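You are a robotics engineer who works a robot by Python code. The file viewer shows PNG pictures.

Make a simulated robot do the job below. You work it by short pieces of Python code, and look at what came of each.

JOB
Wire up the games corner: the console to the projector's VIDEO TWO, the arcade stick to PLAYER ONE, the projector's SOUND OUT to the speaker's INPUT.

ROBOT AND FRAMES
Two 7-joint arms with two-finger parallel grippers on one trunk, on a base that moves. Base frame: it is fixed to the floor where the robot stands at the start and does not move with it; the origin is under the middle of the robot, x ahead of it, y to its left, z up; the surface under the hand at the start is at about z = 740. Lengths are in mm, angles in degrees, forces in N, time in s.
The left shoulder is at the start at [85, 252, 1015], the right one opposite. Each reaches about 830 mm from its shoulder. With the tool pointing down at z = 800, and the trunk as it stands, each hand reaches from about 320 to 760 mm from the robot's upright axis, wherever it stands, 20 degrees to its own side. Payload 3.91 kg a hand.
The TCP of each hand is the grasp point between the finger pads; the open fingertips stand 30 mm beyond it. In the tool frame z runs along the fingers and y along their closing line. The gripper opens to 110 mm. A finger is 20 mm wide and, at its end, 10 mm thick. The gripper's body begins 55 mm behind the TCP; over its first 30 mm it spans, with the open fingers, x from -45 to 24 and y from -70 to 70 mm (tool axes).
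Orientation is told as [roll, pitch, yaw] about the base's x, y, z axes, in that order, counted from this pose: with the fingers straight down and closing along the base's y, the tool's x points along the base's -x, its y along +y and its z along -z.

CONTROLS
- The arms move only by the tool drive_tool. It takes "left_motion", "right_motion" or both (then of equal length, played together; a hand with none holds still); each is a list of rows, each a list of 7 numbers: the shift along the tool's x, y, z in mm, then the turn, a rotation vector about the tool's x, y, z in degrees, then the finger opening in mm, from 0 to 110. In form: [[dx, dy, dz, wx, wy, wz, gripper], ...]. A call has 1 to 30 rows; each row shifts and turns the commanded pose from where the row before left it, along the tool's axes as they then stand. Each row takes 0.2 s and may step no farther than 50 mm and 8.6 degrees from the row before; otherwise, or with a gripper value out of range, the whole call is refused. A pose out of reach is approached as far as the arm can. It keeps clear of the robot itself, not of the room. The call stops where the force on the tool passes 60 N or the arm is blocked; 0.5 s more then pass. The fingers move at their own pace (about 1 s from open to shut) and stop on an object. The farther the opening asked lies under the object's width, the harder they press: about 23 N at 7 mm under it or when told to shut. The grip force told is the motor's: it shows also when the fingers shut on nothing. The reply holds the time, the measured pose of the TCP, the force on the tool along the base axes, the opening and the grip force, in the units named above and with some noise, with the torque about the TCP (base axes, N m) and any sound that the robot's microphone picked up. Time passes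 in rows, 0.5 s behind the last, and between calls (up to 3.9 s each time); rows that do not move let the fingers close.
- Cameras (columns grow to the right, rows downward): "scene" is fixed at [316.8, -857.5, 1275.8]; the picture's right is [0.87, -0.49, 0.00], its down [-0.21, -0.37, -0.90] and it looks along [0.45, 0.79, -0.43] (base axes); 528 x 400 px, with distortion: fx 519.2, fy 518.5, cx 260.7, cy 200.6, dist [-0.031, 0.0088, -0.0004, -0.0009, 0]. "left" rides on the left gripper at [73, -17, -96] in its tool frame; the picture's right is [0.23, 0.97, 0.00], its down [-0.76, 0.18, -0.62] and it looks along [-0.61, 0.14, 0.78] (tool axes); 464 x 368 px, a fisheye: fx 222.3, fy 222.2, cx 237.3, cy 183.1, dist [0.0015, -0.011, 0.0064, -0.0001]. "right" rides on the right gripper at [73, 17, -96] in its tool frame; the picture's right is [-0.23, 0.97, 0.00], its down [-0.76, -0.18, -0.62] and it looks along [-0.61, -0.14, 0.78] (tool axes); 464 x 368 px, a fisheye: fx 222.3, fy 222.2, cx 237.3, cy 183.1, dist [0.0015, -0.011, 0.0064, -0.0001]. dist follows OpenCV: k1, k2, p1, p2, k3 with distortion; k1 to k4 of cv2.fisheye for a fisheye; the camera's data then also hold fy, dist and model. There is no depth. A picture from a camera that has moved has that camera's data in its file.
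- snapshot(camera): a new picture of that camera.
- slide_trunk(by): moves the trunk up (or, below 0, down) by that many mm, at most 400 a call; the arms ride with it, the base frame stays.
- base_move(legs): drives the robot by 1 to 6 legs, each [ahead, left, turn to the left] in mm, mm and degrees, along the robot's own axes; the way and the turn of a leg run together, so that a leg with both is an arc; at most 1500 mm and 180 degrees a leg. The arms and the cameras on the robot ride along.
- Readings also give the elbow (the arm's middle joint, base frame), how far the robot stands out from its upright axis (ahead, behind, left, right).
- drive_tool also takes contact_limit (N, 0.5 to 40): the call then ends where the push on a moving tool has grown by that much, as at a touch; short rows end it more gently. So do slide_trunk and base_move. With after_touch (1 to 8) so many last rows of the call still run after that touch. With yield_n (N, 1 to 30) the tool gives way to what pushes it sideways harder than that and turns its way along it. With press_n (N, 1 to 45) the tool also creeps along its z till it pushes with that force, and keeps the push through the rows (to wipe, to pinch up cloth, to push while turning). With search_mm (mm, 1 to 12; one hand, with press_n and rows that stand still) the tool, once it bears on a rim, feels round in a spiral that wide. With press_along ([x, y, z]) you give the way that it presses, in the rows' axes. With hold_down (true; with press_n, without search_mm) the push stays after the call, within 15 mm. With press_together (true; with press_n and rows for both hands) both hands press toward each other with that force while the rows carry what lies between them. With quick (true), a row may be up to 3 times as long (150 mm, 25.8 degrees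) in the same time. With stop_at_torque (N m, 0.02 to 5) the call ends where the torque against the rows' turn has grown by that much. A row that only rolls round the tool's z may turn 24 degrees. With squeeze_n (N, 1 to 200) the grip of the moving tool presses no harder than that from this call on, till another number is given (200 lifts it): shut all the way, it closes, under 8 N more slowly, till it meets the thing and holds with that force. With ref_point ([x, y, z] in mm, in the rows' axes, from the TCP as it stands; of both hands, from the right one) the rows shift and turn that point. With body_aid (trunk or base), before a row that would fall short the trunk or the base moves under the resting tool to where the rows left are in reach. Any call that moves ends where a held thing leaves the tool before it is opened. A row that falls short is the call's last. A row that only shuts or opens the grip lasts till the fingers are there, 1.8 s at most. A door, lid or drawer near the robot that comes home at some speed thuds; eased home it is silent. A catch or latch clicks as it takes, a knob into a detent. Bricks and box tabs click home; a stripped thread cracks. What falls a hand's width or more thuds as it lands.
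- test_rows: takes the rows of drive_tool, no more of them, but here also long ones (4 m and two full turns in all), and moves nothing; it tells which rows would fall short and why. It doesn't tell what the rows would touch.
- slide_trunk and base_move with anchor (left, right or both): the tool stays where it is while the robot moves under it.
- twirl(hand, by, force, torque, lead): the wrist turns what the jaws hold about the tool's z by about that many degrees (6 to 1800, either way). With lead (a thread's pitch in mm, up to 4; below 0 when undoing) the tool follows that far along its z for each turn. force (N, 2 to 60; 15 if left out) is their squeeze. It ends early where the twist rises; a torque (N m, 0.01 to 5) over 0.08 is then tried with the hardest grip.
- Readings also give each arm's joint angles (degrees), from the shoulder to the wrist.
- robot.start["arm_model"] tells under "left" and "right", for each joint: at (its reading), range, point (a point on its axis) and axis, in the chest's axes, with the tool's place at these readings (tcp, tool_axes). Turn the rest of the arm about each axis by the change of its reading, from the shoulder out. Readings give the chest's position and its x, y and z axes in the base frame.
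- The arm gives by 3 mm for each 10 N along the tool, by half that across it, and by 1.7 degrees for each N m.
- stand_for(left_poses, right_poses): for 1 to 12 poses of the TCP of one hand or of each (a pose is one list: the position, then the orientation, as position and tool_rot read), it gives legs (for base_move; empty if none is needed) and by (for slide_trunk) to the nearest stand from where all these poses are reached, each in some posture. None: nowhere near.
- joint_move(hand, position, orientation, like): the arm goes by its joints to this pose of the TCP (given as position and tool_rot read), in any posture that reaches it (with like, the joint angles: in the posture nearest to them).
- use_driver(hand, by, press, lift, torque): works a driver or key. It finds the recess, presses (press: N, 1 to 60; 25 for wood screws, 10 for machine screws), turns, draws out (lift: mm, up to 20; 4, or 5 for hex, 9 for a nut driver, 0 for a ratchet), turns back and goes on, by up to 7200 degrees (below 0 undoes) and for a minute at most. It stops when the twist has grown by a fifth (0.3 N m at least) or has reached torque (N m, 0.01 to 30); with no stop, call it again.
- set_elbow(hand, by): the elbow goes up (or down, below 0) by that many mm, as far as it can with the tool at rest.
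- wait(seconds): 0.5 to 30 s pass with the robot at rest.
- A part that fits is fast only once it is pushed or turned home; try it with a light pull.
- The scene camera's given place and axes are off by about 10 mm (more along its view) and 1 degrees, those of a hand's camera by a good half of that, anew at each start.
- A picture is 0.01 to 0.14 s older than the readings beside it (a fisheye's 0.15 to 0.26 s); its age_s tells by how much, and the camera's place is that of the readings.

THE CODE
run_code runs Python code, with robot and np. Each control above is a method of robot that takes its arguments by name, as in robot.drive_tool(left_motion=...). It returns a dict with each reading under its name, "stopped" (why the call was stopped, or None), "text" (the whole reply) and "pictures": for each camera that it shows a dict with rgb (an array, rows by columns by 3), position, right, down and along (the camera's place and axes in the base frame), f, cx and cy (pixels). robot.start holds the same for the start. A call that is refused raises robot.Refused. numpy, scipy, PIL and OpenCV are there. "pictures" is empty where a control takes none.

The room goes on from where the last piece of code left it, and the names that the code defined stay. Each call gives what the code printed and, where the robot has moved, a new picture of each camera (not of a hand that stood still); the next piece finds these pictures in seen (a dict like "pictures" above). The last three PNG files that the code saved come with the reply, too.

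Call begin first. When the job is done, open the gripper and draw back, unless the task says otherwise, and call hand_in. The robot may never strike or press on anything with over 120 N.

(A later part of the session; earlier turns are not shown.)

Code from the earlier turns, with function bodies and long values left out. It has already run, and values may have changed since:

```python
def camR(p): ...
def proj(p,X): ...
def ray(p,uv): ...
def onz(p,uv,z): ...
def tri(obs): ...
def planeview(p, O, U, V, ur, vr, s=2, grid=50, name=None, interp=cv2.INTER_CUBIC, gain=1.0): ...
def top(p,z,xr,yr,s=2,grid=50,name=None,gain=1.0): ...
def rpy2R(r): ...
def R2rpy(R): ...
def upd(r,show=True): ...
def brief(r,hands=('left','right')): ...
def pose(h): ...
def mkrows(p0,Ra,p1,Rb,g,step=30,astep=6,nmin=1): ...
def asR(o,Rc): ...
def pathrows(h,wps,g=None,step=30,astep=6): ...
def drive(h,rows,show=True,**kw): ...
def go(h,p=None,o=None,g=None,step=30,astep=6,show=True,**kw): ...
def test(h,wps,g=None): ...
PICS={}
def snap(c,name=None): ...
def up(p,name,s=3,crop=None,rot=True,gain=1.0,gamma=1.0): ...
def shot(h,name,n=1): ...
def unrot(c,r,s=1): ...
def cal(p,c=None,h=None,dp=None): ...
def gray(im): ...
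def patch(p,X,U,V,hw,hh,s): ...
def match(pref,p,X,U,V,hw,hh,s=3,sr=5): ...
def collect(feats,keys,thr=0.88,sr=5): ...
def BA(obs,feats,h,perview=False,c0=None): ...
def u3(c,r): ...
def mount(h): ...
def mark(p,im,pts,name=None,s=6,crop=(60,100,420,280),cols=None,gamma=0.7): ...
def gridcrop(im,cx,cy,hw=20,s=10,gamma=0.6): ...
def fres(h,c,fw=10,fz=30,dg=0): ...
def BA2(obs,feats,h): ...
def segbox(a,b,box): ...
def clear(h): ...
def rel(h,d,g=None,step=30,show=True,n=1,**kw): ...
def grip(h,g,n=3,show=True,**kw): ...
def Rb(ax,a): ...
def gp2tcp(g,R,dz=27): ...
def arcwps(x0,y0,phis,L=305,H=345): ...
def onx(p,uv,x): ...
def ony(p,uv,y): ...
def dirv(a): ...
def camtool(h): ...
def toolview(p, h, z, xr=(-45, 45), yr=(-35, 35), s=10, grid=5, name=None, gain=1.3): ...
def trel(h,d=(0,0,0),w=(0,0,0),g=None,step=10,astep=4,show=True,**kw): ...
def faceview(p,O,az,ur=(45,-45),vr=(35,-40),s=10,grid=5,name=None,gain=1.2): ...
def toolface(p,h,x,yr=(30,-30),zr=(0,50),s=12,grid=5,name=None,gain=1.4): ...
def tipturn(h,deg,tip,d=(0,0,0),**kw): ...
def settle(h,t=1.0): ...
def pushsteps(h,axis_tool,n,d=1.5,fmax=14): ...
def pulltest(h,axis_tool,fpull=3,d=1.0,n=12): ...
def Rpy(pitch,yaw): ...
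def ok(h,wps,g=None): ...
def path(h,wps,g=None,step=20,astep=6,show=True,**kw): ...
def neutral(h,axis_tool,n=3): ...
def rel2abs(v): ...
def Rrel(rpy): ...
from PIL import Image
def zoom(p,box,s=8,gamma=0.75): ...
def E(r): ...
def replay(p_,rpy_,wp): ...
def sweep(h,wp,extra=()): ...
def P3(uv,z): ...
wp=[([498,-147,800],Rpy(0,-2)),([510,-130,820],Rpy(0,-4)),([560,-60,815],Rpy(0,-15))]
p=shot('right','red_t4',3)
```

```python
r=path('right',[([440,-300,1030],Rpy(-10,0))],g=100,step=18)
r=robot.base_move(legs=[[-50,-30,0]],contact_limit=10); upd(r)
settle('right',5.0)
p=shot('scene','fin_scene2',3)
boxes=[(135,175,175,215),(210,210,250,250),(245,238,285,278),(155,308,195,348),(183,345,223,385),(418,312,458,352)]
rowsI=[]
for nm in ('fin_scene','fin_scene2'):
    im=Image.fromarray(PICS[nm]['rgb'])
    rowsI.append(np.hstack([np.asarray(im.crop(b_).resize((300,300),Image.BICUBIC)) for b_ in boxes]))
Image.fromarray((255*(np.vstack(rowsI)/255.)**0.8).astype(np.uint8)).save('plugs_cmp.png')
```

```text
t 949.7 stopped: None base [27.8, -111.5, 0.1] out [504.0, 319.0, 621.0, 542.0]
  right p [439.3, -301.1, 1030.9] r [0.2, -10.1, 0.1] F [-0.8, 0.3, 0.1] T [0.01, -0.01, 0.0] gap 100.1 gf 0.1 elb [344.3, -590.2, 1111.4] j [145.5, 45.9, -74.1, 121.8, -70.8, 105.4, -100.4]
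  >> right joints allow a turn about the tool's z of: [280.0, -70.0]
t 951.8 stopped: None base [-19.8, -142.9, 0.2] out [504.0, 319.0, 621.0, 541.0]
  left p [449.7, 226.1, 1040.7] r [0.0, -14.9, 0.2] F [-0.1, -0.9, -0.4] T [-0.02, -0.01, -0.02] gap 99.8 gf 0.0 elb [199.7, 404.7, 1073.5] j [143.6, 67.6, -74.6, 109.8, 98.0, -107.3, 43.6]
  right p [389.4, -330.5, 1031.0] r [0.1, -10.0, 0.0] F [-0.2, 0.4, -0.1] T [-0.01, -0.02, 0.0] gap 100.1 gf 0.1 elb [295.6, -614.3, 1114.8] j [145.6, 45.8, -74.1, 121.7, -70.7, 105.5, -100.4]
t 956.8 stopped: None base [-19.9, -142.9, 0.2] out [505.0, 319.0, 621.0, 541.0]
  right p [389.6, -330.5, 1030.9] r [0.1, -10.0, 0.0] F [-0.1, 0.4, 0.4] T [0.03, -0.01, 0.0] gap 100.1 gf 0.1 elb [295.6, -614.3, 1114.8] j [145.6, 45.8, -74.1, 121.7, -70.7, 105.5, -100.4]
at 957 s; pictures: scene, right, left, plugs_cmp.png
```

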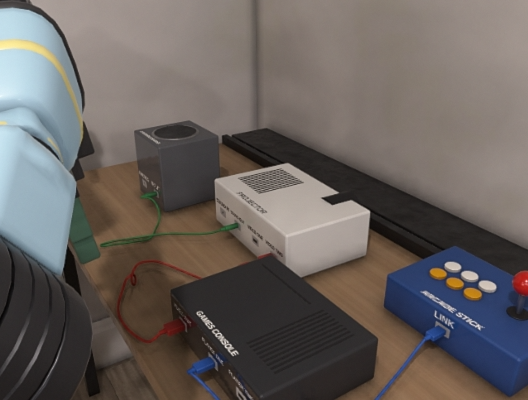

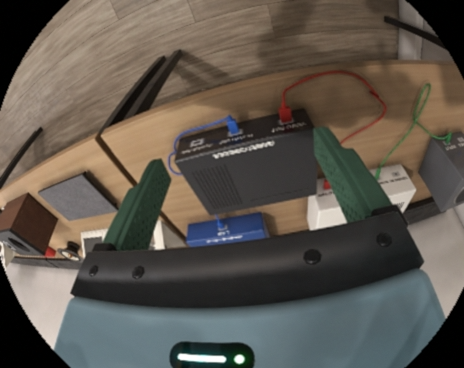

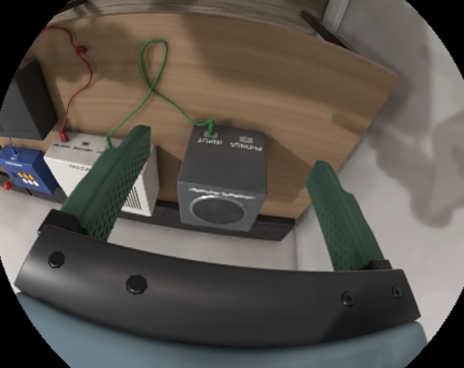

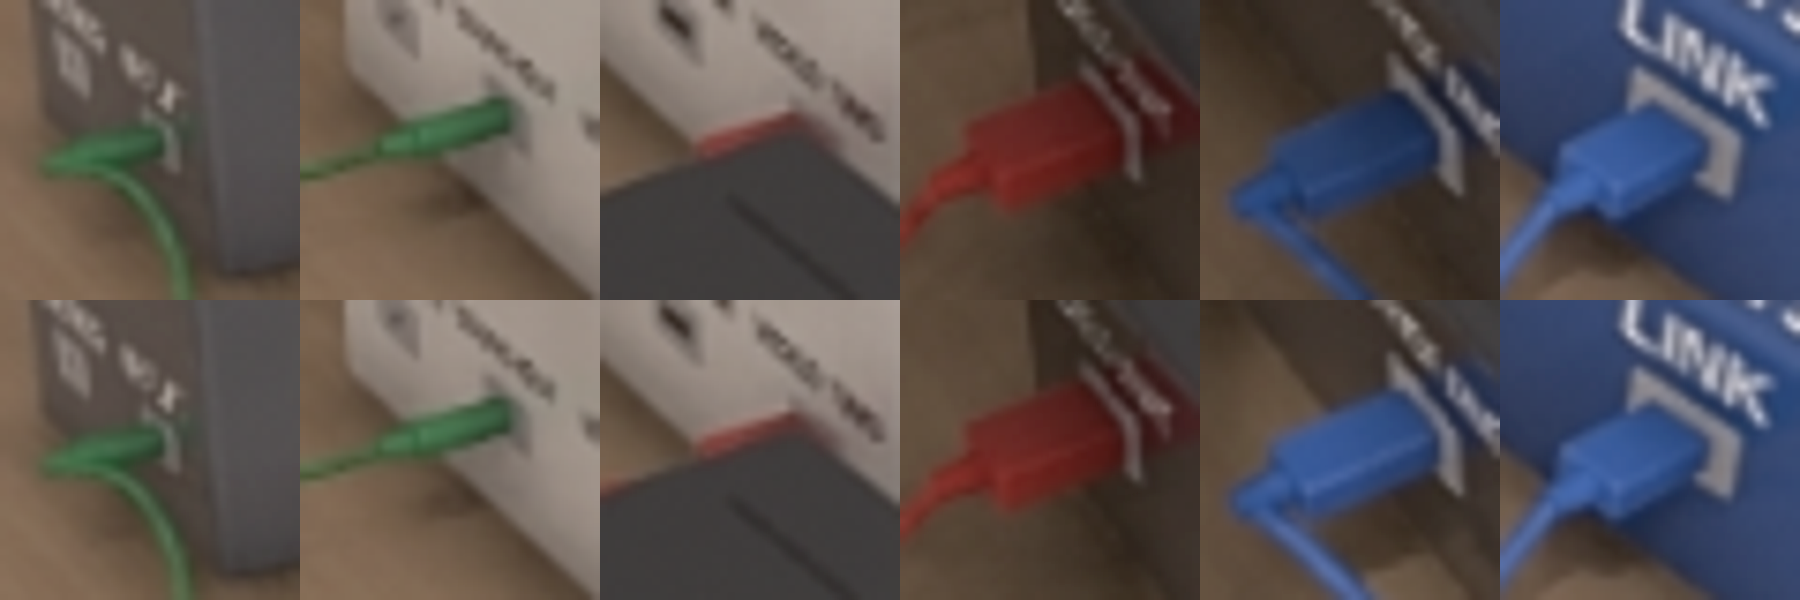

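Request:
hand_in()

```text
Handed in.
```

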